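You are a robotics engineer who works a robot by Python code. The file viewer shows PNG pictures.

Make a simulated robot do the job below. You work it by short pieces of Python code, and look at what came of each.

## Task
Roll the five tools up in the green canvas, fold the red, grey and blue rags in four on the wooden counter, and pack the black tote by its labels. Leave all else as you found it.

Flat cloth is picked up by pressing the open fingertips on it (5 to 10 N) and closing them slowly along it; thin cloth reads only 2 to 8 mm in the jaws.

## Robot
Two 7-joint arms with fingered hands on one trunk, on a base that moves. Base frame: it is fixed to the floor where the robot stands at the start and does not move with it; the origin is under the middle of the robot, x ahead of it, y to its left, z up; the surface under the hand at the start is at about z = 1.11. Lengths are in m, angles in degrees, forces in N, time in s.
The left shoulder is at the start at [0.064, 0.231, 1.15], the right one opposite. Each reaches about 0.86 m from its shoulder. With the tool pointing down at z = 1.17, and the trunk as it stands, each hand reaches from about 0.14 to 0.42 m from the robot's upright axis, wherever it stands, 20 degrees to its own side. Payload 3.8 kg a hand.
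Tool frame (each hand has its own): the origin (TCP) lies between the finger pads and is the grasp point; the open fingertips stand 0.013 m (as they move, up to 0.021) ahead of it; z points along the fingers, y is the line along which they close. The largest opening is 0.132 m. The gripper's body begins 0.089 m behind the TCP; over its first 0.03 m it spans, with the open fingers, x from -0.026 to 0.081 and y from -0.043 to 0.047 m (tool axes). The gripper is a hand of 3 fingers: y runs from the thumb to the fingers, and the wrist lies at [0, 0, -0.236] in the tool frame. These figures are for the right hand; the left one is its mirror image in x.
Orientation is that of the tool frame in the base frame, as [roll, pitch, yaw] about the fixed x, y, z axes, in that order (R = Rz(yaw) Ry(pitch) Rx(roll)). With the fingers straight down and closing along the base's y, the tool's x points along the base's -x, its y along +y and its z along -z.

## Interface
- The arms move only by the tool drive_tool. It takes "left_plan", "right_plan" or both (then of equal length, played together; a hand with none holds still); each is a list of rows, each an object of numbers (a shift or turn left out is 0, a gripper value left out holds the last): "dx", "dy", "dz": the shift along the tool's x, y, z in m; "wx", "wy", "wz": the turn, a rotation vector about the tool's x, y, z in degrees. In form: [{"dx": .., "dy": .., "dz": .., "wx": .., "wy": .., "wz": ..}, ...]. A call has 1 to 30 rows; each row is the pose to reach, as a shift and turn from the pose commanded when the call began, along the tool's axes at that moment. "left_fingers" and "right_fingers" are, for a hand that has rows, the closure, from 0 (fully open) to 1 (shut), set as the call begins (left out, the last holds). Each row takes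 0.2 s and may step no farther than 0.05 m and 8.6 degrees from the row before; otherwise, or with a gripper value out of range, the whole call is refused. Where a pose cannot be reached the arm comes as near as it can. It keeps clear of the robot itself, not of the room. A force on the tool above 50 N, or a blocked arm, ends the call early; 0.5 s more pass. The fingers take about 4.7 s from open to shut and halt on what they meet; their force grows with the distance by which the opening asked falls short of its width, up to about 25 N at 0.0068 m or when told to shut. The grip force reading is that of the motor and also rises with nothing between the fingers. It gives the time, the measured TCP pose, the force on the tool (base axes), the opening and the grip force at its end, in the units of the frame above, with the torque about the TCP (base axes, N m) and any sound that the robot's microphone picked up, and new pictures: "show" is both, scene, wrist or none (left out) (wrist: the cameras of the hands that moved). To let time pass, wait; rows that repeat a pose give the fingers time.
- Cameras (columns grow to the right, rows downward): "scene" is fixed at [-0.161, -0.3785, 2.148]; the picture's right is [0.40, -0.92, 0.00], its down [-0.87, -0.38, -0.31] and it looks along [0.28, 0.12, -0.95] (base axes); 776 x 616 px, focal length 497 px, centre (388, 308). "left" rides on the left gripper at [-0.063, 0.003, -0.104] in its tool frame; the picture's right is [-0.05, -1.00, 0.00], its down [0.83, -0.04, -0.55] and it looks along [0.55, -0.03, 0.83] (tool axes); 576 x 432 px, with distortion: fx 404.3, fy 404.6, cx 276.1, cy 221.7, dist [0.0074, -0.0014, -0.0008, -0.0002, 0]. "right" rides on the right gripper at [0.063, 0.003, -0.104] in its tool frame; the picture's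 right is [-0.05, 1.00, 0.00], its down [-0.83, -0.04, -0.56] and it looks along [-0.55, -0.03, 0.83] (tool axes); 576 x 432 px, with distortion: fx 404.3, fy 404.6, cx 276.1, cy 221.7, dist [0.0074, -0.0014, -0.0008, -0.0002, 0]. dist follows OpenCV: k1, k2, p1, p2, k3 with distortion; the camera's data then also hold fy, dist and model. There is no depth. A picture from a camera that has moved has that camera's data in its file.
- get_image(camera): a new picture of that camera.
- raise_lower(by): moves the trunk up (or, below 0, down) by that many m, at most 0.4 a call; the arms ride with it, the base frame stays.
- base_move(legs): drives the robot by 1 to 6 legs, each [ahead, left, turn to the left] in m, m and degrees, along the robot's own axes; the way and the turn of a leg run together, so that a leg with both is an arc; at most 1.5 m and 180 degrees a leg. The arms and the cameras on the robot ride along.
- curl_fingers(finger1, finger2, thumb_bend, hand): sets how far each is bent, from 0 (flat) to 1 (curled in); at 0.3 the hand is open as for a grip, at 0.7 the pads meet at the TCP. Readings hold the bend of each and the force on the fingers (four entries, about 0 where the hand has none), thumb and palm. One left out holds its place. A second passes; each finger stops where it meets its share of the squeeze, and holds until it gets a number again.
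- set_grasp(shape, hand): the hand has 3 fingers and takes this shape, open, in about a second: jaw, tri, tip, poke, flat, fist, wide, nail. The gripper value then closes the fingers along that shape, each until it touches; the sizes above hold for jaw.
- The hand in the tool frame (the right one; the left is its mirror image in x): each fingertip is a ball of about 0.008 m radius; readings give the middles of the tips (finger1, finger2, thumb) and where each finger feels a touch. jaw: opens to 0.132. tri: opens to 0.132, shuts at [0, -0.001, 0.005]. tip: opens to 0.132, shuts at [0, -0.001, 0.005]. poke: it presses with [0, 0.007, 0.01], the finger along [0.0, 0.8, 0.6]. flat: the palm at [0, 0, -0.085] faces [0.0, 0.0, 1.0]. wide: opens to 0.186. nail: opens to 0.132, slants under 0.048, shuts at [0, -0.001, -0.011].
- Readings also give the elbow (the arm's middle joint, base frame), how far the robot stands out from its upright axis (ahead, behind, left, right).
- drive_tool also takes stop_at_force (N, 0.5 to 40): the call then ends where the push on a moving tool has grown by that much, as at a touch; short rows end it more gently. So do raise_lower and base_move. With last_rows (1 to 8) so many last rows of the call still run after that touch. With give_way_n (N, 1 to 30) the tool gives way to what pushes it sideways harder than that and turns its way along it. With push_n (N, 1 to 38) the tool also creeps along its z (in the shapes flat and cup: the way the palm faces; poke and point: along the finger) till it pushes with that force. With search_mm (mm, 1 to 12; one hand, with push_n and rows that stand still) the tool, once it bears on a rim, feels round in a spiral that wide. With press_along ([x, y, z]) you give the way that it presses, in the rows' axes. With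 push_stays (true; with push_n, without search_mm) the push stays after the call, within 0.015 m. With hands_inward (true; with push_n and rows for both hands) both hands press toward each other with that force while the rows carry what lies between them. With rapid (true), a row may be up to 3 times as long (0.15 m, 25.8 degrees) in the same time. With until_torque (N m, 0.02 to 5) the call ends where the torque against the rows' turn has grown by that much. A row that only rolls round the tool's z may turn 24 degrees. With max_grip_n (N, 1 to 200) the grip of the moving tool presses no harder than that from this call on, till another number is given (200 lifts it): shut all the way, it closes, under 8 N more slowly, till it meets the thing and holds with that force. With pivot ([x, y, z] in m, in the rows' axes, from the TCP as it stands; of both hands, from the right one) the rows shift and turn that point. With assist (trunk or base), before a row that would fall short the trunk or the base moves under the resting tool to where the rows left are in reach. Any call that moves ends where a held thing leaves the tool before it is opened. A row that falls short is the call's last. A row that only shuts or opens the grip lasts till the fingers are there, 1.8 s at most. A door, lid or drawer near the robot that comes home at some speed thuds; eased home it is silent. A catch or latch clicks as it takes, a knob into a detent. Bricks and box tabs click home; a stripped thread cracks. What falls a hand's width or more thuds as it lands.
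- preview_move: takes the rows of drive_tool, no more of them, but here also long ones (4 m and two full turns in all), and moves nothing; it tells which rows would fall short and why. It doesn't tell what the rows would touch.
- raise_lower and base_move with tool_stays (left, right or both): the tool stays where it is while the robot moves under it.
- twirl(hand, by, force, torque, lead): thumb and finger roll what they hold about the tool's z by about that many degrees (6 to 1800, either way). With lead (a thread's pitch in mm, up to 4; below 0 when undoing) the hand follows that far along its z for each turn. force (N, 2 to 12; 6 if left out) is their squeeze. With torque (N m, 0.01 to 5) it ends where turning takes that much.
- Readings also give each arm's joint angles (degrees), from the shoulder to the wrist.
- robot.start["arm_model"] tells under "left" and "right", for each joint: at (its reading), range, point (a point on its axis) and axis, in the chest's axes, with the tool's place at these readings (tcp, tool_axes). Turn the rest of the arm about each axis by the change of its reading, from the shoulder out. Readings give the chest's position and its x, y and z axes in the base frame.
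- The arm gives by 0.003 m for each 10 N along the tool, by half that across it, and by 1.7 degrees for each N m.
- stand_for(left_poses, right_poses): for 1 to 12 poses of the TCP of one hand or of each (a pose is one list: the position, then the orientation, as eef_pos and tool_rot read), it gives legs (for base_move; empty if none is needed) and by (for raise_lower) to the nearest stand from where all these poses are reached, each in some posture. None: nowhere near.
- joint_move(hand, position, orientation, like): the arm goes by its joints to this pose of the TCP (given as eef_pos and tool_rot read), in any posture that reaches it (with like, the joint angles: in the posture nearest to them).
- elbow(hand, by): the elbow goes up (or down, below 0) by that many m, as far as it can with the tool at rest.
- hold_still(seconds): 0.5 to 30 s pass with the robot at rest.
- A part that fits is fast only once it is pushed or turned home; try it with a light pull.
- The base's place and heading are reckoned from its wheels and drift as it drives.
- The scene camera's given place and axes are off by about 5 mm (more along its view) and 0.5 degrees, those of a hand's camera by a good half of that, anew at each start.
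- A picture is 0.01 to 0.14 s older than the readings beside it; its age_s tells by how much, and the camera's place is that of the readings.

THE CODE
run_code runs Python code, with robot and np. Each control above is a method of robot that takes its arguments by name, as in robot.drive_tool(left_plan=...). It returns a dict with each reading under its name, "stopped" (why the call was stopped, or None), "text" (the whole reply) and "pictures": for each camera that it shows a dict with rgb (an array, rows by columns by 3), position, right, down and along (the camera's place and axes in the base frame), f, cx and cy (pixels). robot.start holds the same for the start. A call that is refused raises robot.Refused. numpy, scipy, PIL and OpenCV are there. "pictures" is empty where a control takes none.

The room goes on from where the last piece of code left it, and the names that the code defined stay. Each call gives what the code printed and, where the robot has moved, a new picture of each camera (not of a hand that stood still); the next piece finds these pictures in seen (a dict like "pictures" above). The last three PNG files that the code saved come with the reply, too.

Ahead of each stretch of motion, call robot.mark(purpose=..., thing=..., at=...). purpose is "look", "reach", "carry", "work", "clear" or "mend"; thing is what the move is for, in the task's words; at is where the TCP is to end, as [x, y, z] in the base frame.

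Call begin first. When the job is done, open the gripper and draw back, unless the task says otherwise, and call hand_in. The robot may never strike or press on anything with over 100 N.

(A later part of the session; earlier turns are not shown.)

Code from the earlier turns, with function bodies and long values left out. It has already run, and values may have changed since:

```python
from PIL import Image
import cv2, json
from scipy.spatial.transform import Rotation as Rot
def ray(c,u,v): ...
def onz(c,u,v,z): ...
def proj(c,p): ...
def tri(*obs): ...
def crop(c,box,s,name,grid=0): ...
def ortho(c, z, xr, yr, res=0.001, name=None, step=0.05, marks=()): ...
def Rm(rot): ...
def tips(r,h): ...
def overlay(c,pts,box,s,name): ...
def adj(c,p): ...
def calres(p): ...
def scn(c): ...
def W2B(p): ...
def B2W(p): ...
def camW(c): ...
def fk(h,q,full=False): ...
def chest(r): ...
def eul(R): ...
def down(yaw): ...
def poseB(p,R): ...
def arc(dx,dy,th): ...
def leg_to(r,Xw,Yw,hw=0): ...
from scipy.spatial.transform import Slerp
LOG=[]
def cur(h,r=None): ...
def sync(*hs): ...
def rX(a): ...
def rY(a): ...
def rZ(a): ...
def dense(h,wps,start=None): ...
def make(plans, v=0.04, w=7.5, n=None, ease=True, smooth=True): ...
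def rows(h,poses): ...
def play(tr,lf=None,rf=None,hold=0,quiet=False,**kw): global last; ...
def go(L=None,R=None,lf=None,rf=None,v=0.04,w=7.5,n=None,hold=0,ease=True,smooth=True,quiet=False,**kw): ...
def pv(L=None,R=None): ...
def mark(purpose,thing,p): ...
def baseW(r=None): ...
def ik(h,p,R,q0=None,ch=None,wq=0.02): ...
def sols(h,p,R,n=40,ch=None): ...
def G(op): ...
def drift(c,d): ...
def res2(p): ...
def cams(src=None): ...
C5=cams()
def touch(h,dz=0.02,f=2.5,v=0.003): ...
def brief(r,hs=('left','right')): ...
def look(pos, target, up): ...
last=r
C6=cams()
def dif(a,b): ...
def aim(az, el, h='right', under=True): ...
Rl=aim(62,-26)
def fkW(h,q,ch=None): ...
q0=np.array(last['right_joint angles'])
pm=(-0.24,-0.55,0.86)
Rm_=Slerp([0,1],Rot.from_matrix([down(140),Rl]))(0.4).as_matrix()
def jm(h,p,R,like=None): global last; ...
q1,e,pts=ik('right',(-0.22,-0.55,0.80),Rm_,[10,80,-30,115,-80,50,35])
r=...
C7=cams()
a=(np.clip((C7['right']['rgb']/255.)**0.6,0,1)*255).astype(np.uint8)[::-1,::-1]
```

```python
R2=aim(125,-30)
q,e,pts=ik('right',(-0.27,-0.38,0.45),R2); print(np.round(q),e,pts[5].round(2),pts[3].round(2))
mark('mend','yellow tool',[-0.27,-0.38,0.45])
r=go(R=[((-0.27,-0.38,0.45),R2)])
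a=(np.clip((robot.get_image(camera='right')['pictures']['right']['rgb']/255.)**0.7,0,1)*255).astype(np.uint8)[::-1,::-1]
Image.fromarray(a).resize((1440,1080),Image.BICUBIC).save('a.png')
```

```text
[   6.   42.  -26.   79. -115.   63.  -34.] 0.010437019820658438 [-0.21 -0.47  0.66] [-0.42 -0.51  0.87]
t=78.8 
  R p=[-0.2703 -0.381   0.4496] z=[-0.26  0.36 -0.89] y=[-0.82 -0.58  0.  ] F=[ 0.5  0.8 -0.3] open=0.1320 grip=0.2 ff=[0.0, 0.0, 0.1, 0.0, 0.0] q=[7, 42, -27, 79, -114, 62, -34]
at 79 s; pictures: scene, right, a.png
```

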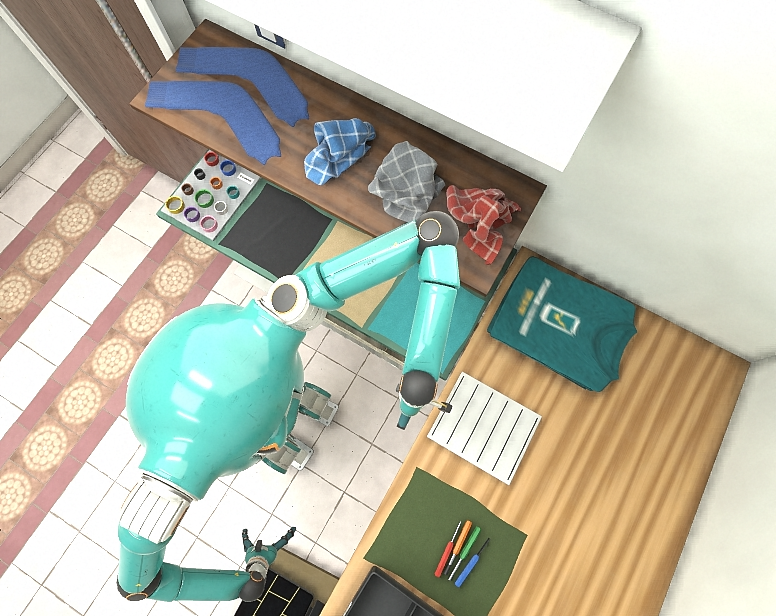

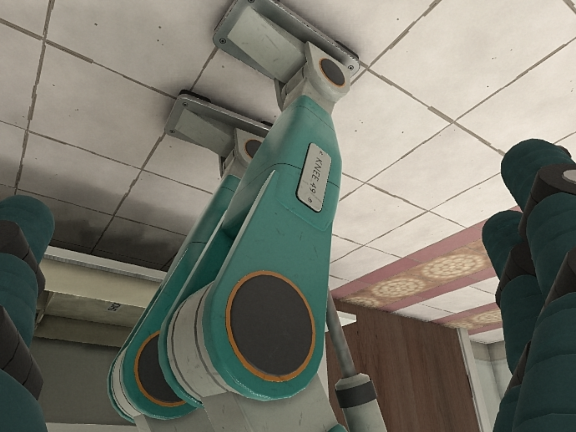

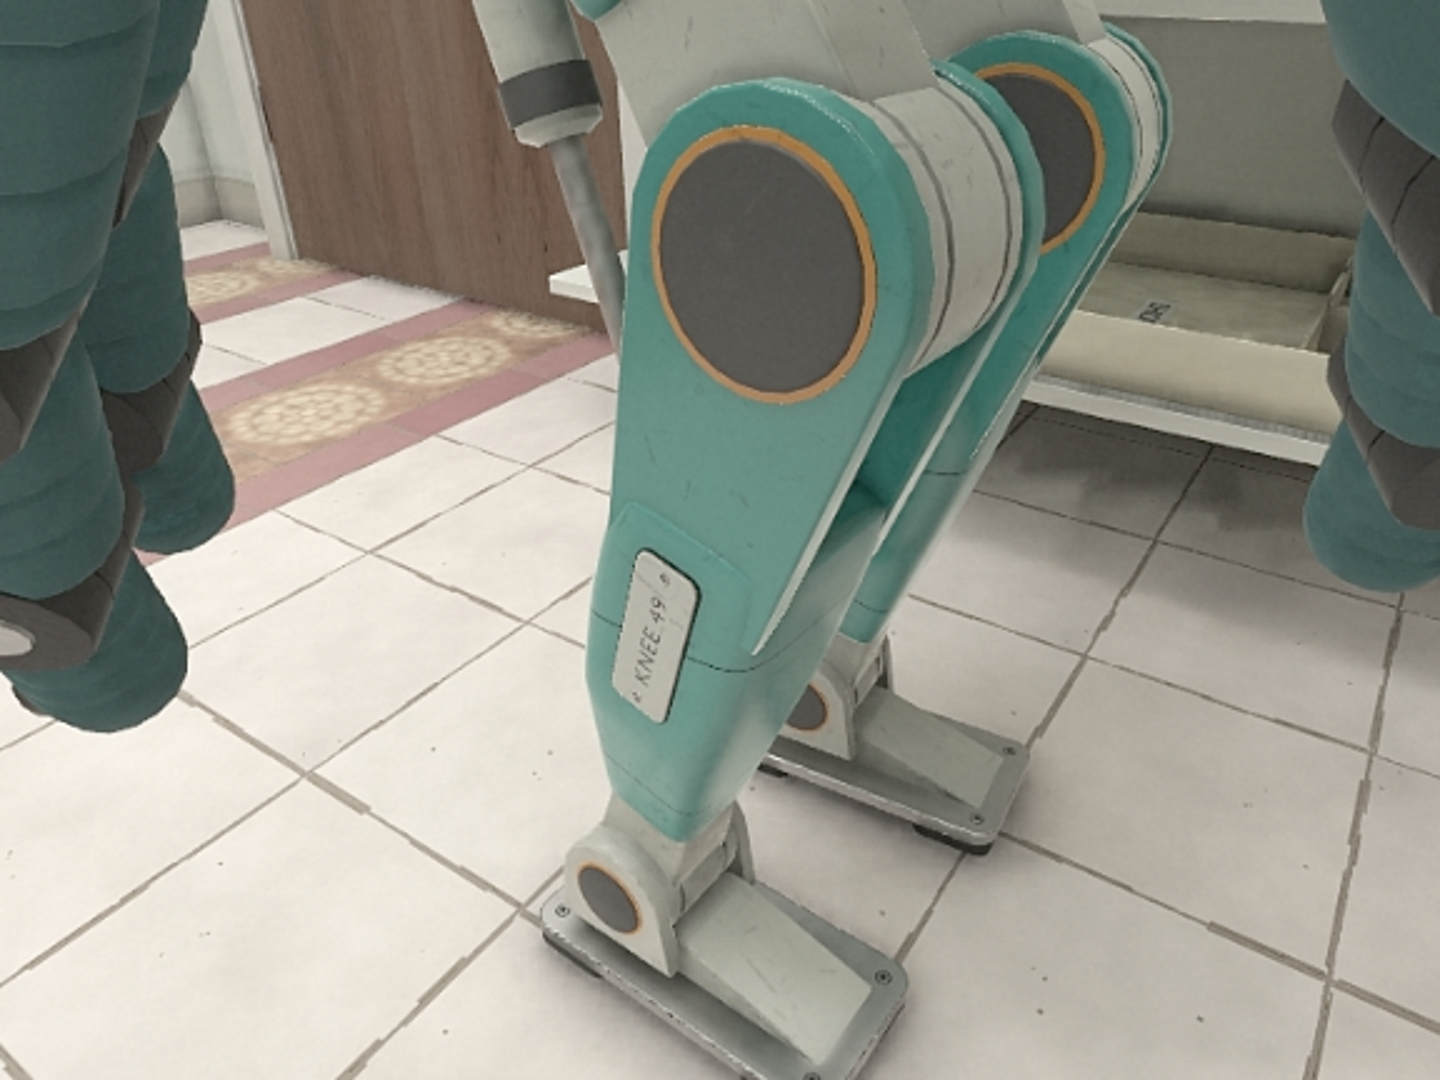

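```python
import os
print(os.getcwd(), sorted(os.listdir('.'))[:80])
c=C6['left']
for uv in [(200,430),(270,430),(200,380),(140,430)]: print(uv,onz(c,*uv,0))
c=C6['scene']
for uv in [(0,250),(0,300),(0,350),(0,400),(0,500),(0,195),(80,110)]: print(uv,onz(c,*uv,0))
```

```text
/workdir/runs/start0 ['.link', '.mark', '.new', '.shown', 'a.png', 'b.png', 'c.png', 'now.json', 'pics', 'printed.txt', 's0.png', 's1.png', 's2.png']
(200, 430) [-1.9134  0.237   0.    ]
(270, 430) [-1.8683 -0.0926  0.    ]
(200, 380) [-1.5266  0.2502  0.    ]
(140, 430) [-1.9515  0.519   0.    ]
(0, 250) [-2.0786 -0.0926  0.    ]
(0, 300) [-1.9067 -0.2776  0.    ]
(0, 350) [-1.7452 -0.4513  0.    ]
(0, 400) [-1.5934 -0.6147  0.    ]
(0, 500) [-1.3154 -0.9138  0.    ]
(0, 195) [-2.2812  0.1254  0.    ]
(80, 110) [-2.2716  0.7015  0.    ]
at 79 s; pictures: none, as the robot has not moved
```

```python
print(sorted(os.listdir('pics')))
```

```text
['000_left.json', '000_left.png', '000_right.json', '000_right.png', '000_scene.json', '000_scene.png', '001_left.json', '001_left.png', '001_right.json', '001_right.png', '001_scene.json', '001_scene.png', '004_left.json', '004_left.png', '004_right.json', '004_right.png', '004_scene.json', '004_scene.png', '005_scene.json', '005_scene.png', '006_left.json', '006_left.png', '006_right.json', '006_right.png', '006_scene.json', '006_scene.png', '007_scene.json', '007_scene.png', '010_left.json', '010_left.png', '010_right.json', '010_right.png', '010_scene.json', '010_scene.png', '012_left.json', '012_left.png', '012_right.json', '012_right.png', '012_scene.json', '012_scene.png', '015_left.json', '015_left.png', '015_right.json', '015_right.png', '015_scene.json', '015_scene.png', '017_left.json', '017_left.png', '017_right.json', '017_right.png', '017_scene.json',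 '017_scene.png', '019_left.json', '019_left.png', '019_right.json', '019_right.png', '019_scene.json', '019_scene.png', '022_left.json', '022_left.png', '022_right.json', '022_right.png', '022_scene.json', '022_scene.png', '025_left.json', '025_left.png', '025_right.json', '025_right.png', '025_scene.json', '025_scene.png', '029_left.json', '029_left.png', '029_right.json', '029_right.png', '029_scene.json', '029_scene.png', '032_left.json', '032_left.png', '032_right.json', '032_right.png', '032_scene.json', '032_scene.png', '034_left.json', '034_left.png', '034_right.json', '034_right.png', '034_scene.json', '034_scene.png', '036_left.json', '036_left.png', '036_right.json', '036_right.png', '036_scene.json', '036_scene.png', '040_left.json', '040_left.png', '040_right.json', '040_right.png', '040_scene.json', '040_scene.png', '043_left.json', '043_left.png', '043_right.json', '043_right.png', '043_scene.json', '043_scene.png', '047_left.json', '047_left.png', '047_right.json', '047_right.png', '047_scene.json', '047_scene.png', '051_left.json', '051_left.png', '051_right.json', '051_right.png', '051_scene.json', '051_scene.png', '052_right.json', '052_right.png', '056_left.json', '056_left.png', '056_right.json', '056_right.png', '056_scene.json', '056_scene.png', '060_left.json', '060_left.png', '060_right.json', '060_right.png', '060_scene.json', '060_scene.png', '062_scene.json', '062_scene.png', '063_left.json', '063_left.png', '063_right.json', '063_right.png', '063_scene.json', '063_scene.png', '066_left.json', '066_left.png', '066_right.json', '066_right.png', '066_scene.json', '066_scene.png', '068_right.json', '068_right.png', '069_left.json', '069_left.png', '069_right.json', '069_right.png', '069_scene.json', '069_scene.png']
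at 79 s; pictures: none, as the robot has not moved
```

```python
import glob
for f in sorted(glob.glob('pics/*.png')):
    a=np.array(Image.open(f).convert('RGB')); hsv=cv2.cvtColor(a,cv2.COLOR_RGB2HSV)
    m=((hsv[...,0]>20)&(hsv[...,0]<33)&(hsv[...,1]>120)&(hsv[...,2]>60)).astype(np.uint8)
    if 'scene' in f: m[190:220,160:190]=0
    n,lab,stt,cen=cv2.connectedComponentsWithStats(m); o=[(np.round(cen[i]).astype(int).tolist(),int(stt[i,4])) for i in range(1,n) if stt[i,4]>3]
    if o: print(f,o[:8])
L_=lambda n: np.array(Image.open('pics/%s_scene.png'%n).convert('RGB'))
D=[dif(L_(n),L_('010')) for n in ('012','015','017','019')]
Image.fromarray(np.vstack([np.hstack(D[:2]),np.hstack(D[2:])])).save('a.png')
```

```text
pics/000_right.png [([10, 113], 48)]
pics/000_scene.png [([313, 69], 7), ([522, 309], 5), ([450, 401], 180), ([417, 468], 4), ([430, 474], 4), ([440, 480], 4), ([452, 487], 7), ([468, 495], 4)]
pics/001_right.png [([10, 113], 48)]
pics/001_scene.png [([313, 69], 7), ([522, 309], 5), ([450, 401], 181), ([417, 468], 4), ([430, 474], 4), ([445, 483], 5), ([486, 508], 5), ([502, 520], 8)]
pics/004_right.png [([10, 113], 47)]
pics/004_scene.png [([313, 69], 7), ([529, 295], 4), ([522, 309], 6), ([450, 401], 182), ([417, 468], 4), ([430, 474], 4), ([444, 482], 6), ([486, 508], 5)]
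pics/005_scene.png [([529, 295], 4), ([522, 309], 6), ([417, 468], 4), ([413, 474], 4), ([400, 497], 5), ([487, 509], 7), ([504, 522], 12), ([382, 528], 4)]
pics/006_left.png [([26, 69], 678)]
pics/006_right.png [([400, 63], 8), ([516, 65], 4)]
pics/006_scene.png [([529, 295], 4), ([522, 309], 5), ([417, 468], 4), ([414, 472], 6), ([404, 492], 4), ([400, 497], 5), ([396, 503], 5), ([486, 508], 5)]
pics/007_scene.png [([522, 309], 5), ([446, 409], 65), ([417, 472], 28), ([432, 475], 4), ([442, 482], 6), ([407, 486], 8), ([454, 488], 7), ([399, 500], 19)]
pics/010_left.png [([52, 134], 374)]
pics/010_right.png [([404, 220], 5)]
pics/010_scene.png [([522, 309], 5), ([446, 409], 64), ([414, 473], 17), ([424, 471], 5), ([434, 477], 4), ([442, 482], 6), ([406, 488], 11), ([458, 489], 11)]
pics/012_scene.png [([450, 401], 173), ([418, 468], 6), ([413, 474], 10), ([424, 471], 5), ([434, 477], 4), ([442, 482], 6), ([456, 489], 15), ([406, 488], 4)]
pics/015_scene.png [([522, 309], 5), ([496, 374], 4), ([416, 468], 6), ([425, 471], 7), ([413, 474], 7), ([432, 475], 4), ([409, 483], 5), ([442, 482], 6)]
pics/017_scene.png [([522, 309], 4), ([416, 468], 6), ([426, 472], 5), ([413, 474], 4), ([409, 483], 5), ([442, 482], 6), ([451, 486], 5), ([400, 497], 23)]
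pics/019_scene.png [([522, 309], 4), ([414, 472], 15), ([424, 471], 5), ([442, 482], 6), ([454, 488], 11), ([406, 488], 4), ([399, 500], 19), ([470, 496], 7)]
pics/022_right.png [([406, 220], 5)]
pics/022_scene.png [([522, 309], 4), ([496, 374], 4), ([414, 472], 15), ([422, 470], 6), ([409, 483], 5), ([444, 482], 4), ([400, 497], 22), ([453, 487], 5)]
pics/025_scene.png [([522, 309], 5), ([518, 384], 4), ([542, 387], 5), ([416, 470], 13), ([425, 471], 7), ([442, 482], 6), ([454, 488], 11), ([406, 488], 4)]
pics/029_right.png [([494, 138], 5), ([507, 138], 13), ([518, 138], 7), ([504, 150], 6)]
pics/029_scene.png [([417, 468], 7), ([425, 471], 7), ([412, 476], 8), ([436, 477], 6), ([442, 482], 6), ([452, 487], 7), ([406, 488], 4), ([461, 491], 5)]
pics/032_right.png [([508, 138], 24), ([487, 151], 11), ([406, 220], 4)]
pics/032_scene.png [([414, 473], 17), ([434, 477], 4), ([442, 482], 6), ([463, 492], 29), ([405, 490], 7), ([398, 501], 15), ([487, 509], 7), ([390, 514], 4)]
pics/034_right.png [([504, 138], 5), ([514, 138], 9), ([478, 141], 5), ([487, 151], 11)]
pics/034_scene.png [([494, 315], 5), ([416, 470], 13), ([424, 471], 5), ([434, 477], 5), ([442, 482], 6), ([407, 486], 8), ([454, 488], 11), ([399, 499], 16)]
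pics/036_left.png [([206, 18], 13), ([206, 40], 29), ([207, 64], 4), ([207, 89], 19)]
pics/036_right.png [([505, 138], 9), ([516, 138], 12), ([410, 220], 5)]
pics/036_scene.png [([522, 309], 4), ([414, 471], 13), ([424, 471], 5), ([434, 477], 5), ([409, 482], 7), ([442, 482], 6), ([400, 497], 23), ([458, 489], 11)]
pics/040_right.png [([508, 138], 30)]
pics/040_scene.png [([529, 295], 4), ([535, 348], 5), ([413, 475], 23), ([424, 471], 5), ([434, 477], 5), ([442, 482], 6), ([400, 497], 21), ([468, 495], 21)]
pics/043_right.png [([508, 138], 30), ([409, 220], 5)]
pics/043_scene.png [([529, 295], 4), ([522, 309], 5), ([416, 470], 13), ([424, 471], 5), ([411, 479], 5), ([406, 488], 4), ([458, 489], 12), ([471, 497], 15)]
pics/047_left.png [([307, 2], 6), ([306, 10], 6), ([305, 20], 6), ([304, 29], 10)]
pics/047_right.png [([412, 220], 5)]
pics/047_scene.png [([522, 309], 5), ([415, 471], 15), ([424, 471], 5), ([434, 477], 4), ([409, 482], 7), ([442, 482], 6), ([406, 488], 4), ([456, 489], 7)]
pics/051_left.png [([304, 6], 8), ([303, 14], 7), ([302, 23], 5), ([300, 42], 6), ([299, 52], 10), ([298, 60], 6), ([297, 69], 5), ([296, 84], 16)]
pics/051_right.png [([505, 138], 15), ([498, 151], 5)]
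pics/051_scene.png [([414, 472], 15), ([425, 471], 7), ([442, 482], 6), ([453, 487], 9), ([406, 488], 4), ([464, 492], 10), ([399, 500], 17), ([474, 498], 8)]
pics/052_right.png [([505, 138], 16), ([498, 151], 6), ([408, 220], 6)]
pics/056_left.png [([264, 42], 9), ([285, 50], 9), ([242, 56], 4), ([242, 66], 4), ([241, 90], 32), ([265, 78], 31), ([284, 77], 4), ([249, 96], 17)]
pics/056_right.png [([516, 138], 9), ([404, 220], 4), ([468, 224], 6)]
pics/056_scene.png [([522, 309], 4), ([414, 472], 15), ([425, 471], 7), ([434, 477], 5), ([409, 483], 5), ([442, 482], 6), ([454, 488], 11), ([405, 490], 7)]
pics/060_left.png [([238, 41], 4), ([209, 60], 20), ([210, 95], 35), ([211, 126], 10), ([211, 184], 4)]
pics/060_right.png [([524, 132], 6)]
pics/060_scene.png [([529, 295], 4), ([522, 309], 5), ([414, 473], 17), ([424, 471], 5), ([442, 482], 6), ([401, 495], 27), ([454, 488], 11), ([472, 497], 12)]
pics/062_scene.png [([529, 295], 5), ([522, 309], 4), ([417, 468], 4), ([442, 482], 6), ([453, 487], 5), ([466, 493], 10), ([486, 508], 5), ([500, 518], 8)]
pics/063_right.png [([426, 144], 9)]
pics/063_scene.png [([529, 295], 4), ([522, 309], 5), ([417, 468], 4), ([442, 482], 6), ([466, 494], 4), ([472, 497], 4), ([486, 508], 5), ([492, 513], 4)]
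pics/066_scene.png [([529, 295], 5), ([522, 309], 5), ([417, 468], 4), ([442, 481], 4), ([452, 487], 7), ([466, 494], 4), ([486, 508], 6), ([492, 513], 4)]
pics/069_scene.png [([529, 295], 5), ([522, 309], 4), ([417, 468], 4), ([442, 482], 6), ([468, 494], 6), ([486, 508], 5), ([492, 513], 4), ([498, 517], 5)]
at 79 s; pictures: a.png
```

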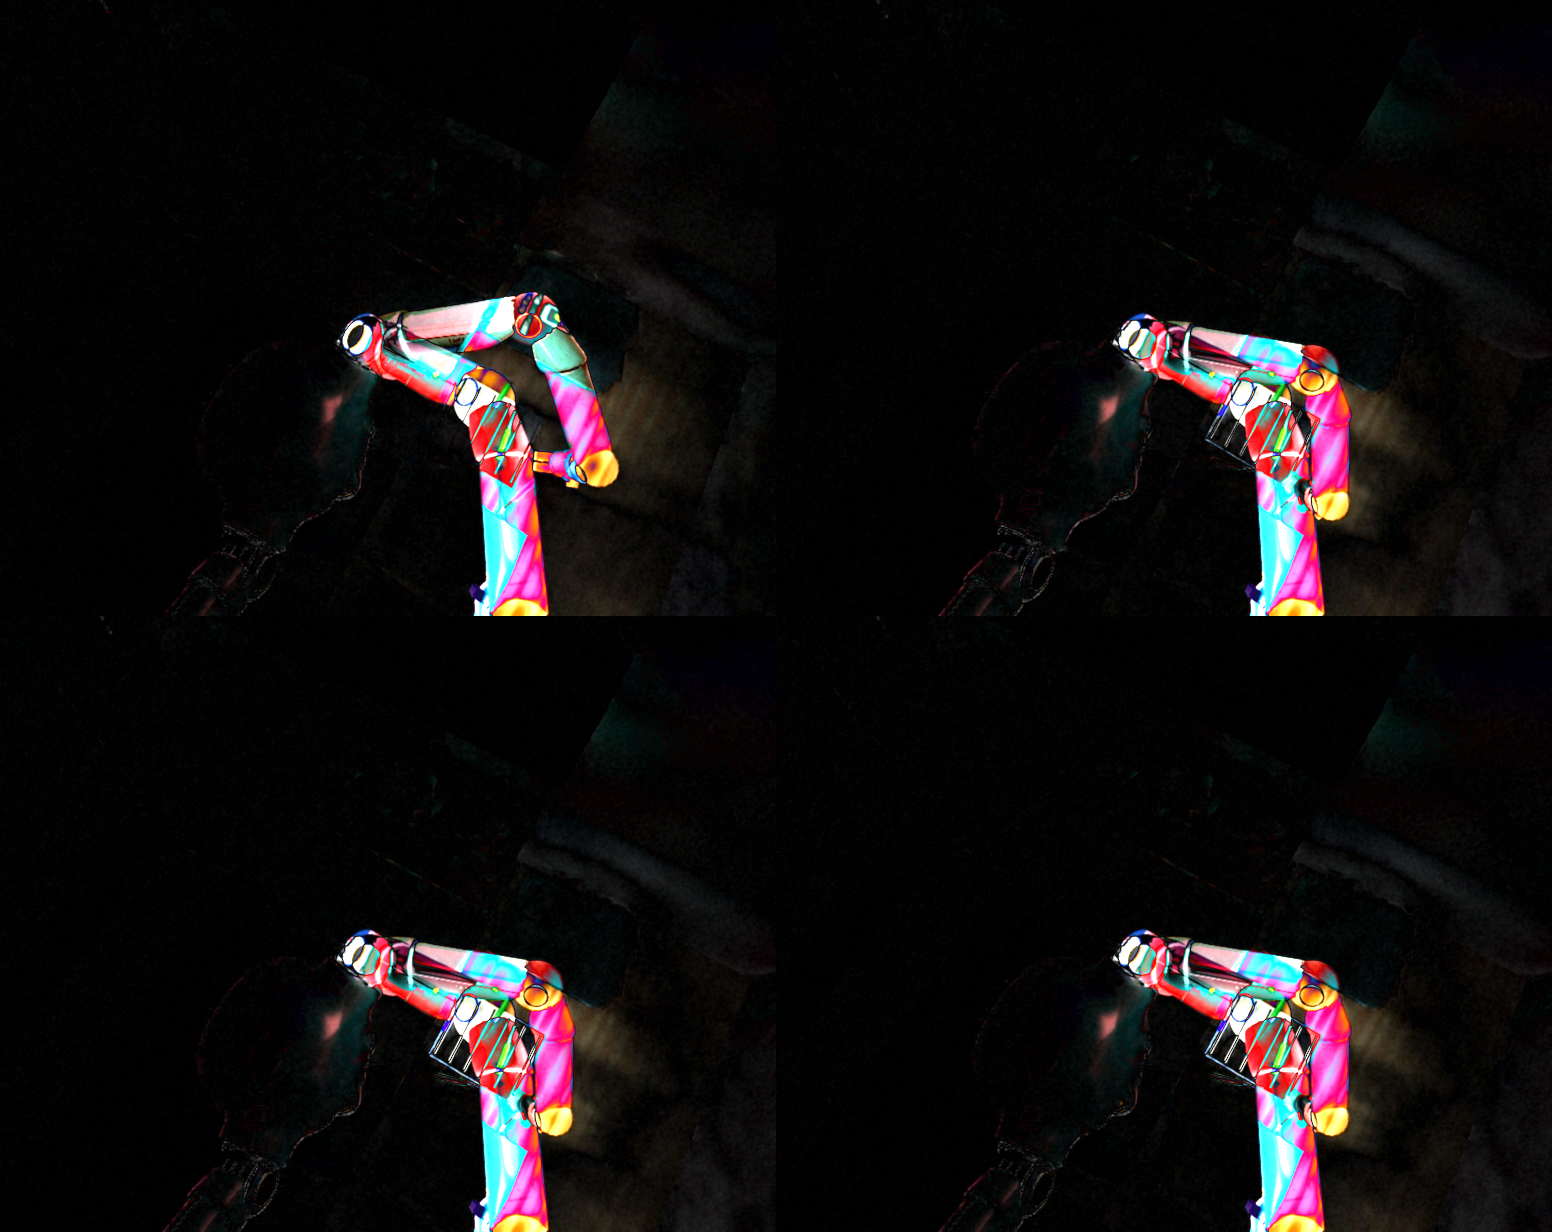

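```python
R3=aim(100,-24)
tp=(-0.63,-0.36,0.44)
q,e,pts=ik('right',tp,R3); print(np.round(q),e,pts[5].round(2),pts[3].round(2))
t=pv(R=[(tp,R3)])
if 'fall short' not in t:
    mark('mend','yellow tool',tp)
    r=go(R=[(tp,R3)])
    a=(np.clip((robot.get_image(camera='right')['pictures']['right']['rgb']/255.)**0.7,0,1)*255).astype(np.uint8)[::-1,::-1]
    Image.fromarray(a).resize((1440,1080),Image.BICUBIC).save('a.png')
```

```text
[-33.  24.  -9.  64. -91.  45. -78.] 0.02369418662216688 [-0.61 -0.48  0.64] [-0.63 -0.42  0.93]
every row is in reach
right fingertips at the last pose, as now bent (base frame): [[-0.446, 0.312, 0.429], [-0.425, 0.313, 0.442], [-0.428, 0.163, 0.436]]
t=81.4 
  R p=[-0.6303 -0.361   0.4398] z=[-0.09  0.52 -0.85] y=[-0.98 -0.18  0.  ] F=[ 0.5  0.6 -0.8] open=0.1320 grip=0.1 ff=[0.0, 0.1, 0.0, 0.0, 0.0] q=[-32, 29, -17, 64, -84, 40, -78]
at 81 s; pictures: scene, right, a.png
```

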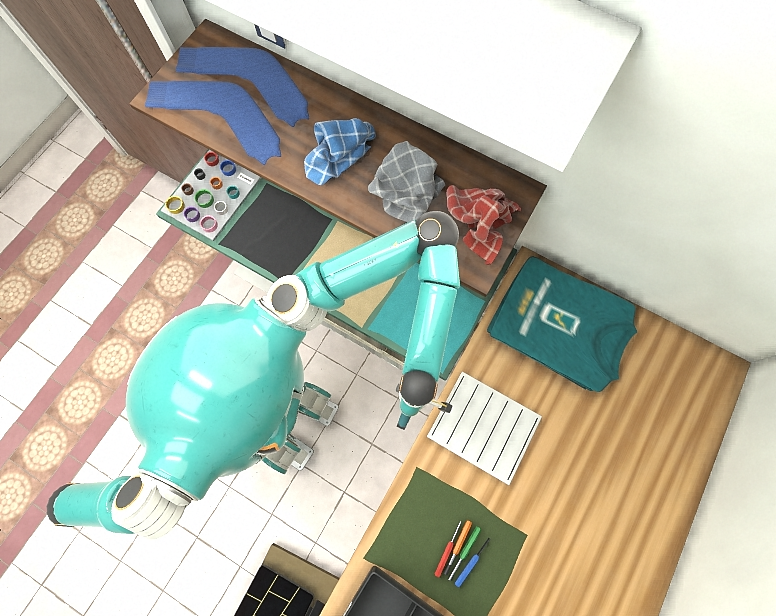

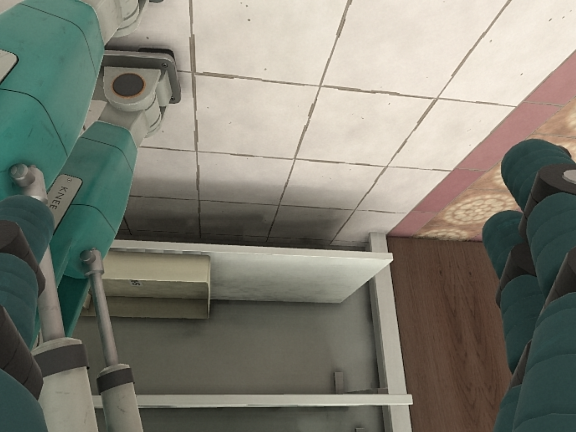

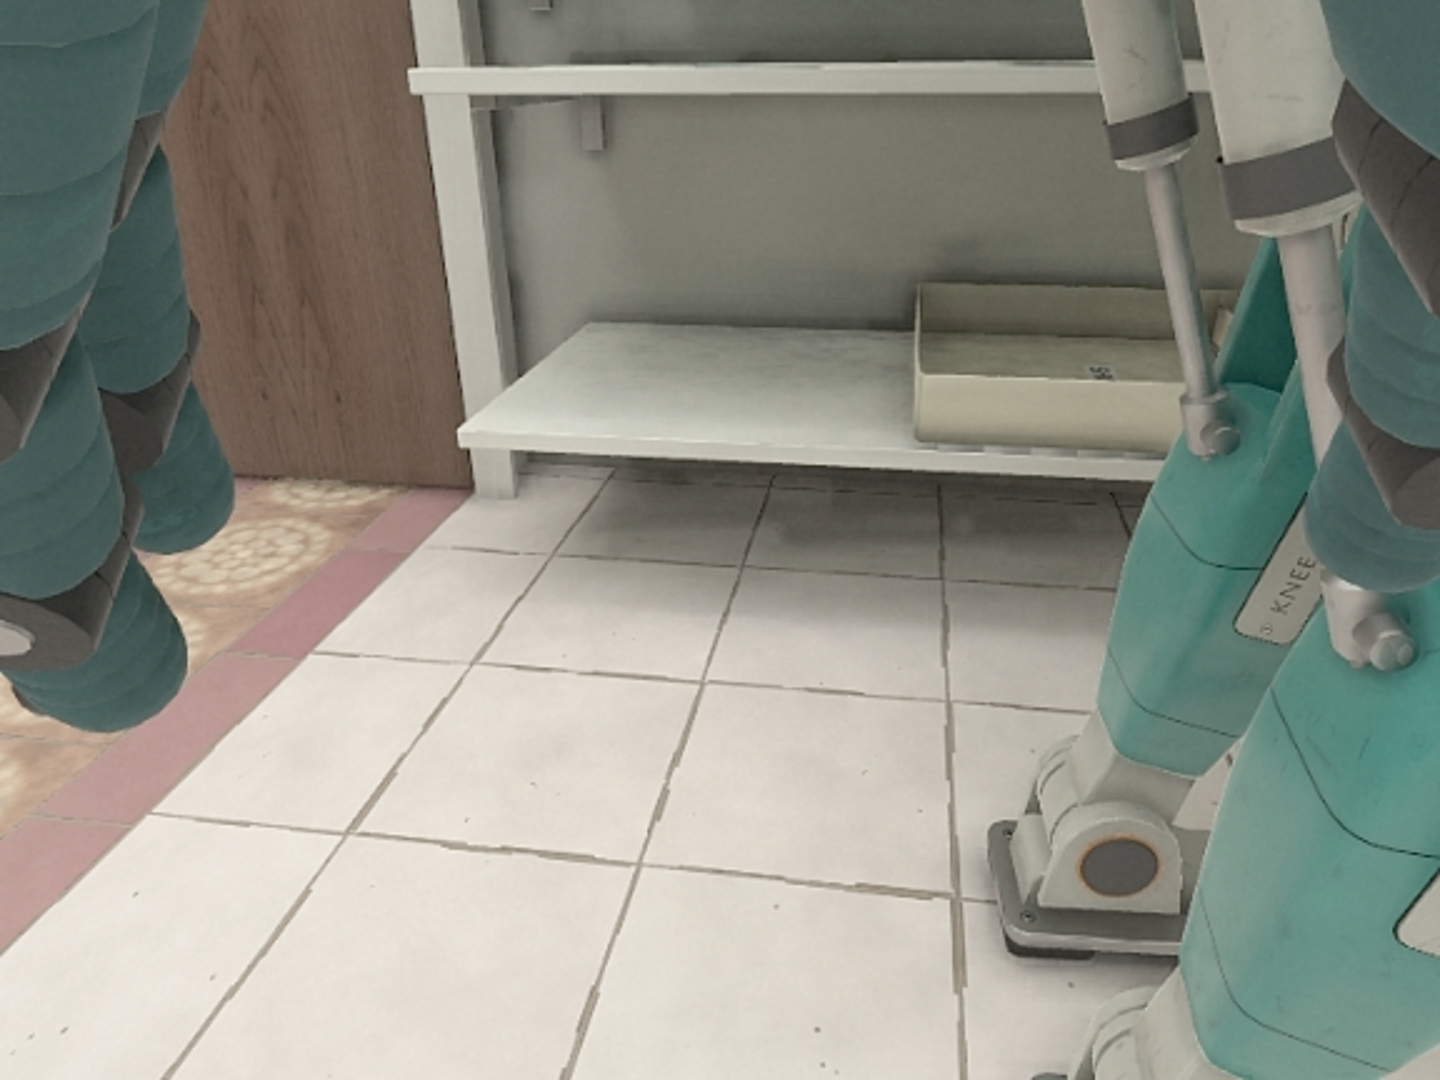

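```python
R4=aim(17,-16)
tp=(-0.42,-0.40,0.37)
q,e,pts=ik('right',tp,R4); print(np.round(q),e,pts[5].round(2),pts[3].round(2))
t=pv(R=[(tp,R4)])
def flipview(cam='right',name='a.png',g=0.6):
    c=robot.get_image(camera=cam)['pictures'][cam]
    a=(np.clip((c['rgb']/255.)**g,0,1)*255).astype(np.uint8)[::-1,::-1]
    Image.fromarray(a).resize((1440,1080),Image.BICUBIC).save(name); return camW(c)
if 'fall short' not in t:
    mark('mend','yellow tool',tp)
    r=go(R=[(tp,R4)]); c8=flipview()
```

```text
[-11.   9.  16.  33. -46.  47. -67.] 0.03164936255109327 [-0.57 -0.44  0.55] [-0.54 -0.36  0.84]
every row is in reach
right fingertips at the last pose, as now bent (base frame): [[-0.427, 0.053, 0.358], [-0.424, 0.035, 0.373], [-0.572, 0.019, 0.367]]
t=84.5 
  R p=[-0.4201 -0.4017  0.3693] z=[ 0.62  0.19 -0.76] y=[-0.29  0.96  0.  ] F=[ 0.1  0.  -1. ] open=0.1320 grip=0.1 ff=[0.0, 0.0, 0.1, 0.1, 0.0] q=[-12, 10, 12, 33, -42, 46, -68]
at 84 s; pictures: scene, right, a.png
```

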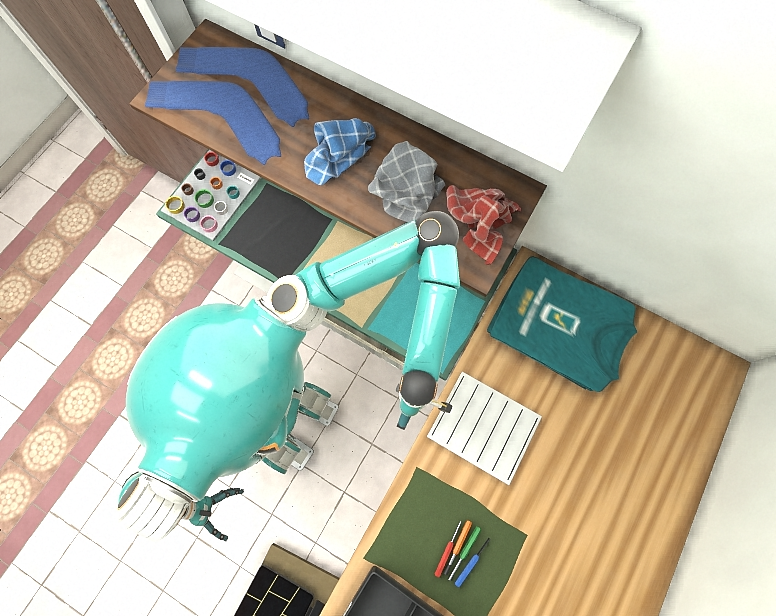

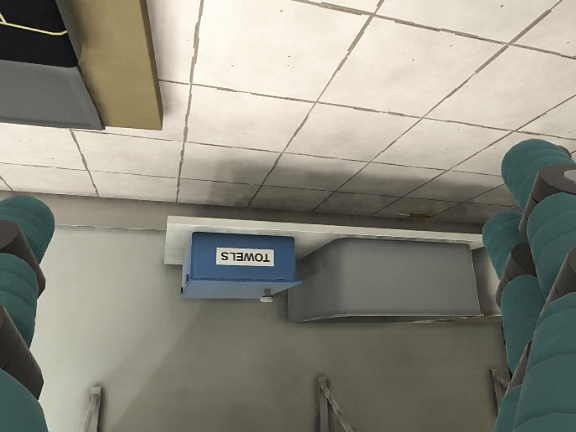

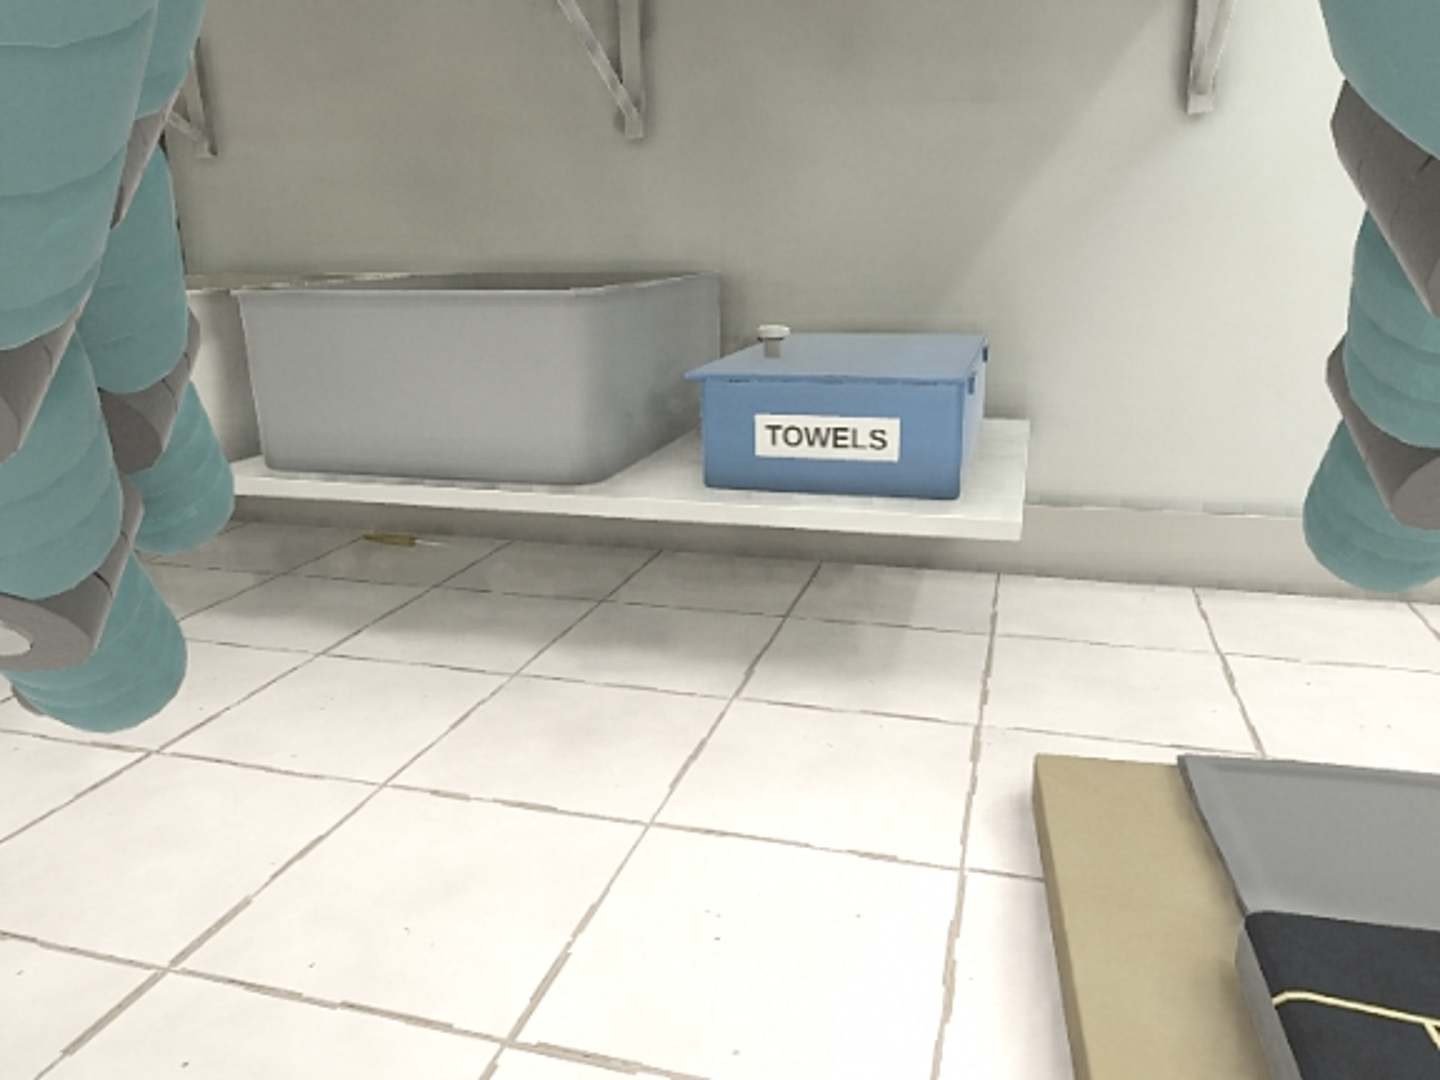

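```python
crop(c8,(380,190,460,240),14,'a.png',5)
print('tool',onz(c8,429,216.3,0.007),onz(c8,409,215,0.007),onz(c8,398,213.5,0.007))
print('skirting',onz(c8,176,202,0),onz(c8,311,211,0),onz(c8,372,215.5,0))
c7=C7['right']
# shelf front lower edge from two views
def edgeX(c,uv,z): return onz(c,*uv,z)
for z in (0.10,0.115,0.13,0.145): print(z,onz(c8,167,215.5,z),onz(c8,400,228,z),'|',onz(c7,0,114.5,z),onz(c7,200,229,z),onz(c7,313,293,z))
for p,R in [((0.63,0.37,0.02),rY(-80)@down(90)),((0.45,0.35,0.02),rY(-65)@down(90)),((0.3,0.2,0.02),rY(-45)@down(90)),((0.15,0.1,0.02),rY(-25)@down(90))]:
    for h in('left','right'):
        try: print(p,h,robot.stand_for(**{h+'_poses':[poseB(p,R)]})['text'].replace('\n',' '))
        except Exception as ex: print(ex)
```

```text
tool [0.6721 0.4637 0.007 ] [0.668  0.3801 0.007 ] [0.6573 0.3302 0.007 ]
skirting [ 0.6705 -0.419   0.    ] [0.6956 0.0244 0.    ] [0.7141 0.261  0.    ]
0.1 [ 0.4859 -0.4419  0.1   ] [0.5182 0.2418 0.1   ] | [ 0.3181 -0.2641  0.1   ] [0.3371 0.2228 0.1   ] [0.36   0.9132 0.1   ]
0.115 [ 0.4364 -0.4414  0.115 ] [0.4672 0.209  0.115 ] | [ 0.297  -0.2714  0.115 ] [0.3153 0.1983 0.115 ] [0.3374 0.8645 0.115 ]
0.13 [ 0.3869 -0.4409  0.13  ] [0.4161 0.1763 0.13  ] | [ 0.2758 -0.2788  0.13  ] [0.2935 0.1738 0.13  ] [0.3149 0.8158 0.13  ]
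0.145 [ 0.3374 -0.4404  0.145 ] [0.3651 0.1435 0.145 ] | [ 0.2547 -0.2862  0.145 ] [0.2717 0.1494 0.145 ] [0.2923 0.767  0.145 ]
(0.63, 0.37, 0.02) left legs: None by: None
(0.63, 0.37, 0.02) right legs: None by: None
(0.45, 0.35, 0.02) left legs: None by: None
(0.45, 0.35, 0.02) right legs: None by: None
(0.3, 0.2, 0.02) left legs: [[0.225, 0.15, 0.0], [0.0, 0.0, -15.0]] by: -0.4
(0.3, 0.2, 0.02) right legs: [[0.225, 0.075, 0.0], [0.0, 0.0, 90.0]] by: -0.4
(0.15, 0.1, 0.02) left legs: [[0.15, 0.0, 0.0], [0.0, 0.0, -15.0]] by: -0.4
(0.15, 0.1, 0.02) right legs: [[0.075, 0.075, 0.0], [0.0, 0.0, 60.0]] by: -0.4
at 84 s; pictures: scene, a.png
```

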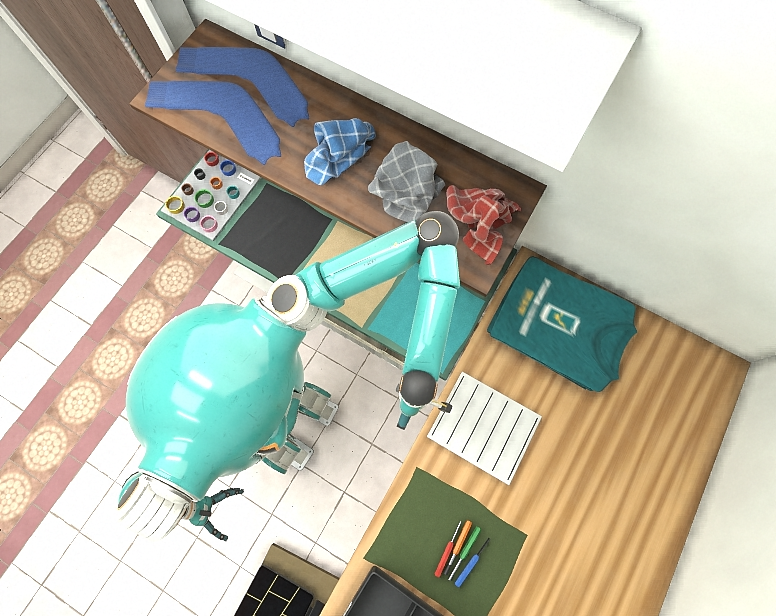

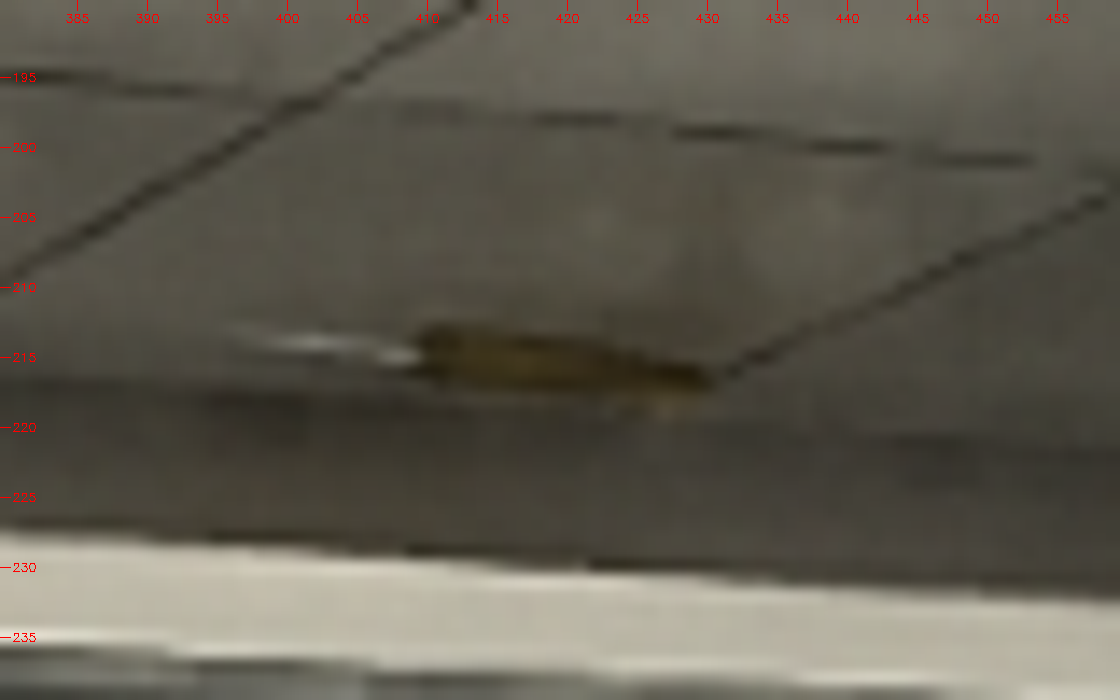

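```python
import json
def loadcam(n,k):
    d=json.load(open('pics/%s_%s.json'%(n,k))); d={a:(np.array(b) if isinstance(b,list) else b) for a,b in d.items()}
    d['rgb']=np.array(Image.open('pics/%s_%s.png'%(n,k)).convert('RGB')); return camW(d)
print(sorted(f for f in os.listdir('pics') if f.endswith('right.png'))[-9:])
c7=C7['right']; crop(c7,(360,215,510,400),6,'a.png',10)
```

```text
['063_right.png', '066_right.png', '068_right.png', '069_right.png', '072_right.png', '073_right.png', '076_right.png', '077_right.png', '086_right.png']
at 84 s; pictures: a.png
```

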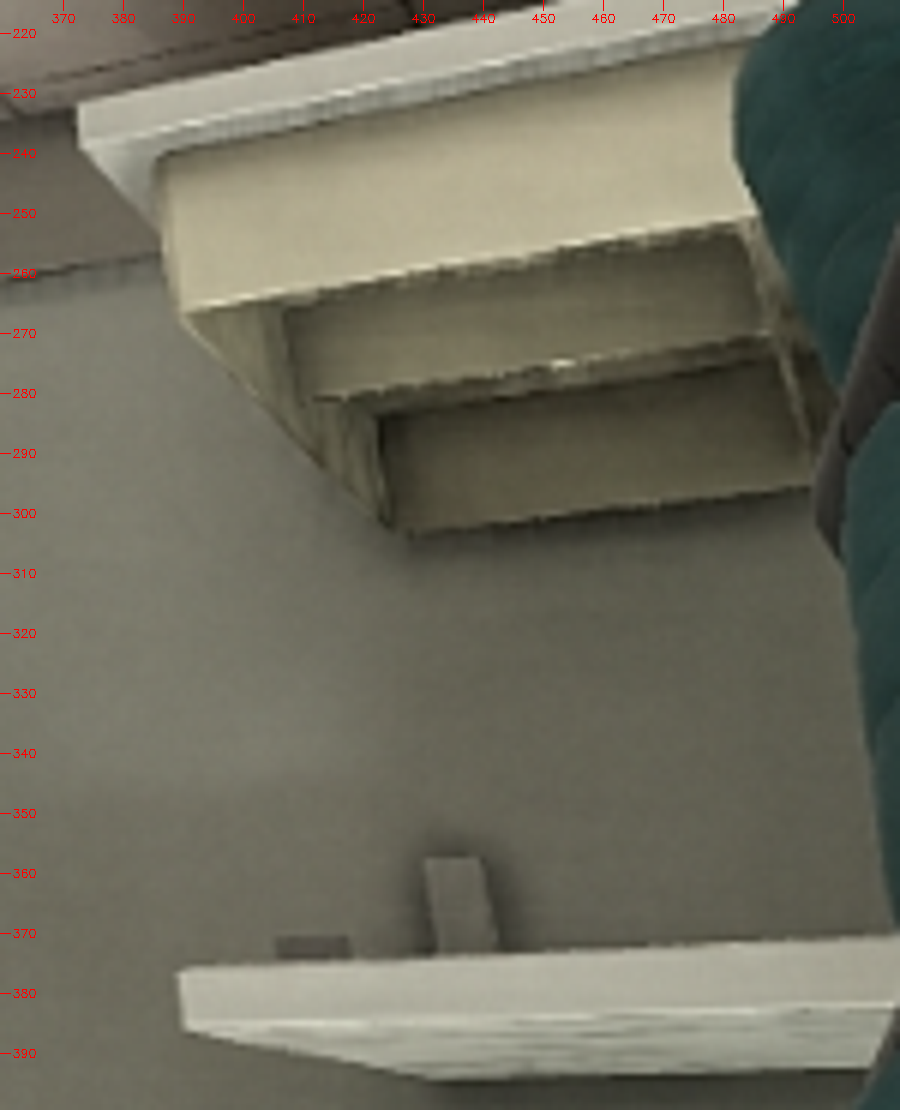

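```python
c9=loadcam('073','right'); print(c9['position'])
Sx=C5['scene']
print('tray FR top',tri((c7,390,267),(Sx,424,374)))
print('tray FL top',tri((c9,208.8,282),(C6['left'],159,222)),tri((c9,208.8,282),(Sx,314.5,312)))
print('low shelf FL top',tri((c9,392,259),(C6['left'],171,318)))
print('mid shelf FL top',tri((c9,412,404),(C6['left'],145,407)))
for z in (0.22,0.23,0.24,0.25): print(z,onz(c7,390,267,z),onz(c7,426,303.5,z),onz(c9,208.8,282,z),onz(c9,208,318.8,z))
for z in (0.15,0.16,0.17): print(z,'shelf',onz(c7,373,238.5,z),onz(c9,392,259,z),'base',onz(c7,387,240,z),onz(c9,208.8,255.5,z))
```

```text
[-0.6146 -0.4683  0.4948]
tray FR top (array([-0.0815,  0.3354,  0.2516]), [0.005201420077424058, 0.005201420077424068])
tray FL top (array([-0.5774,  0.3454,  0.2554]), [0.016748124522661376, 0.016748124522661407]) (array([-0.5806,  0.3341,  0.266 ]), [0.010789797055918616, 0.010789797055918543])
low shelf FL top (array([-0.9696,  0.3272,  0.2016]), [0.01895046893738427, 0.01895046893738439])
mid shelf FL top (array([-0.9679,  0.3254,  0.4897]), [0.016172731378141823, 0.016172731378141788])
0.22 [-0.0637  0.4308  0.22  ] [-0.0576  0.8382  0.22  ] [-0.5857  0.5102  0.22  ] [-0.5746  0.9812  0.22  ]
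0.23 [-0.0709  0.4014  0.23  ] [-0.065   0.7955  0.23  ] [-0.5868  0.4746  0.23  ] [-0.5761  0.9285  0.23  ]
0.24 [-0.078   0.3719  0.24  ] [-0.0723  0.7528  0.24  ] [-0.5878  0.4389  0.24  ] [-0.5775  0.8757  0.24  ]
0.25 [-0.0852  0.3424  0.25  ] [-0.0797  0.71    0.25  ] [-0.5889  0.4033  0.25  ] [-0.579  0.823  0.25 ]
0.15 shelf [-0.0396  0.4091  0.15  ] [-1.0688  0.5129  0.15  ] base [-0.065   0.4372  0.15  ] [-0.5827  0.5142  0.15  ]
0.16 shelf [-0.0461  0.3857  0.16  ] [-1.0557  0.4845  0.16  ] base [-0.0708  0.413   0.16  ] [-0.5836  0.4857  0.16  ]
0.17 shelf [-0.0525  0.3623  0.17  ] [-1.0425  0.456   0.17  ] base [-0.0766  0.3889  0.17  ] [-0.5845  0.4572  0.17  ]
at 84 s; pictures: none, as the robot has not moved
```

```python
def bm(legs,**kw):
    global last
    r=robot.base_move(legs=legs,**kw); last=r; LOG.append(r); sync(); brief(r); print('base',baseW(),'elbows',B2W(r['left_elbow']).round(2),B2W(r['right_elbow']).round(2),r['stands out']); return r
def rl(by,**kw):
    global last
    r=robot.raise_lower(by=by,**kw); last=r; LOG.append(r); sync(); brief(r); print('chest',B2W(r['chest position']).round(3),'pitch',round(np.degrees(np.arcsin(-r['chest axes'][0][2])),1),'elbows',B2W(r['left_elbow']).round(2),B2W(r['right_elbow']).round(2),r['stands out'],r['trunk travel left (down, up)']); return r
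def R2W(p,R=None):
    b,hh=baseW(); Z=rZ(hh); q=np.r_[b,0]+Z@np.array(p,float)
    return q if R is None else (q,Z@R)
mark('mend','yellow tool',[-0.15,-0.1,0.95])
r=bm([leg_to(last,-0.56,-0.27)])
for h,s in(('left',1),('right',-1)):
    p,R=R2W((0.36,0.22*s,0.70),rY(-50)@down(180)); q,e,pts=ik(h,p,R); print(h,p,np.round(q),e,pts[3].round(2))
```

```text
t=87.0 
  L p=[-0.1802 -0.0695  0.9502] z=[-0.  0. -1.] y=[-0.1  1.   0. ] F=[0.2 0.  0.1] open=0.0993 grip=0.1 ff=[0.0, 0.1, 0.1, 0.0, 0.0] q=[126, 80, -98, 130, -75, 75, -12]
  R p=[-0.5388 -0.6037  0.3696] z=[ 0.61  0.2  -0.76] y=[-0.3   0.95  0.  ] F=[-0.1 -0.4 -1.1] open=0.1320 grip=0.0 ff=[0.0, 0.0, 0.1, 0.0, 0.1] q=[-12, 10, 12, 33, -42, 46, -68]
base (array([-0.557 , -0.2716]), np.float64(0.5692754071996262)) elbows [-0.29  0.2   1.26] [-0.66 -0.57  0.84] [0.46, 0.28, 0.54, 0.44]
left [-0.1993 -0.048   0.7   ] [ -17.  -21.    6.  131. -162.   47.  -35.] 14.389917345204456 [-0.67 -0.14  0.86]
right [-0.1949 -0.488   0.7   ] [  -6.   31.  -26.  133.  -20.  -56. -134.] 0.04190553492394655 [-0.62 -0.67  0.86]
at 87 s; pictures: scene, right, left
```

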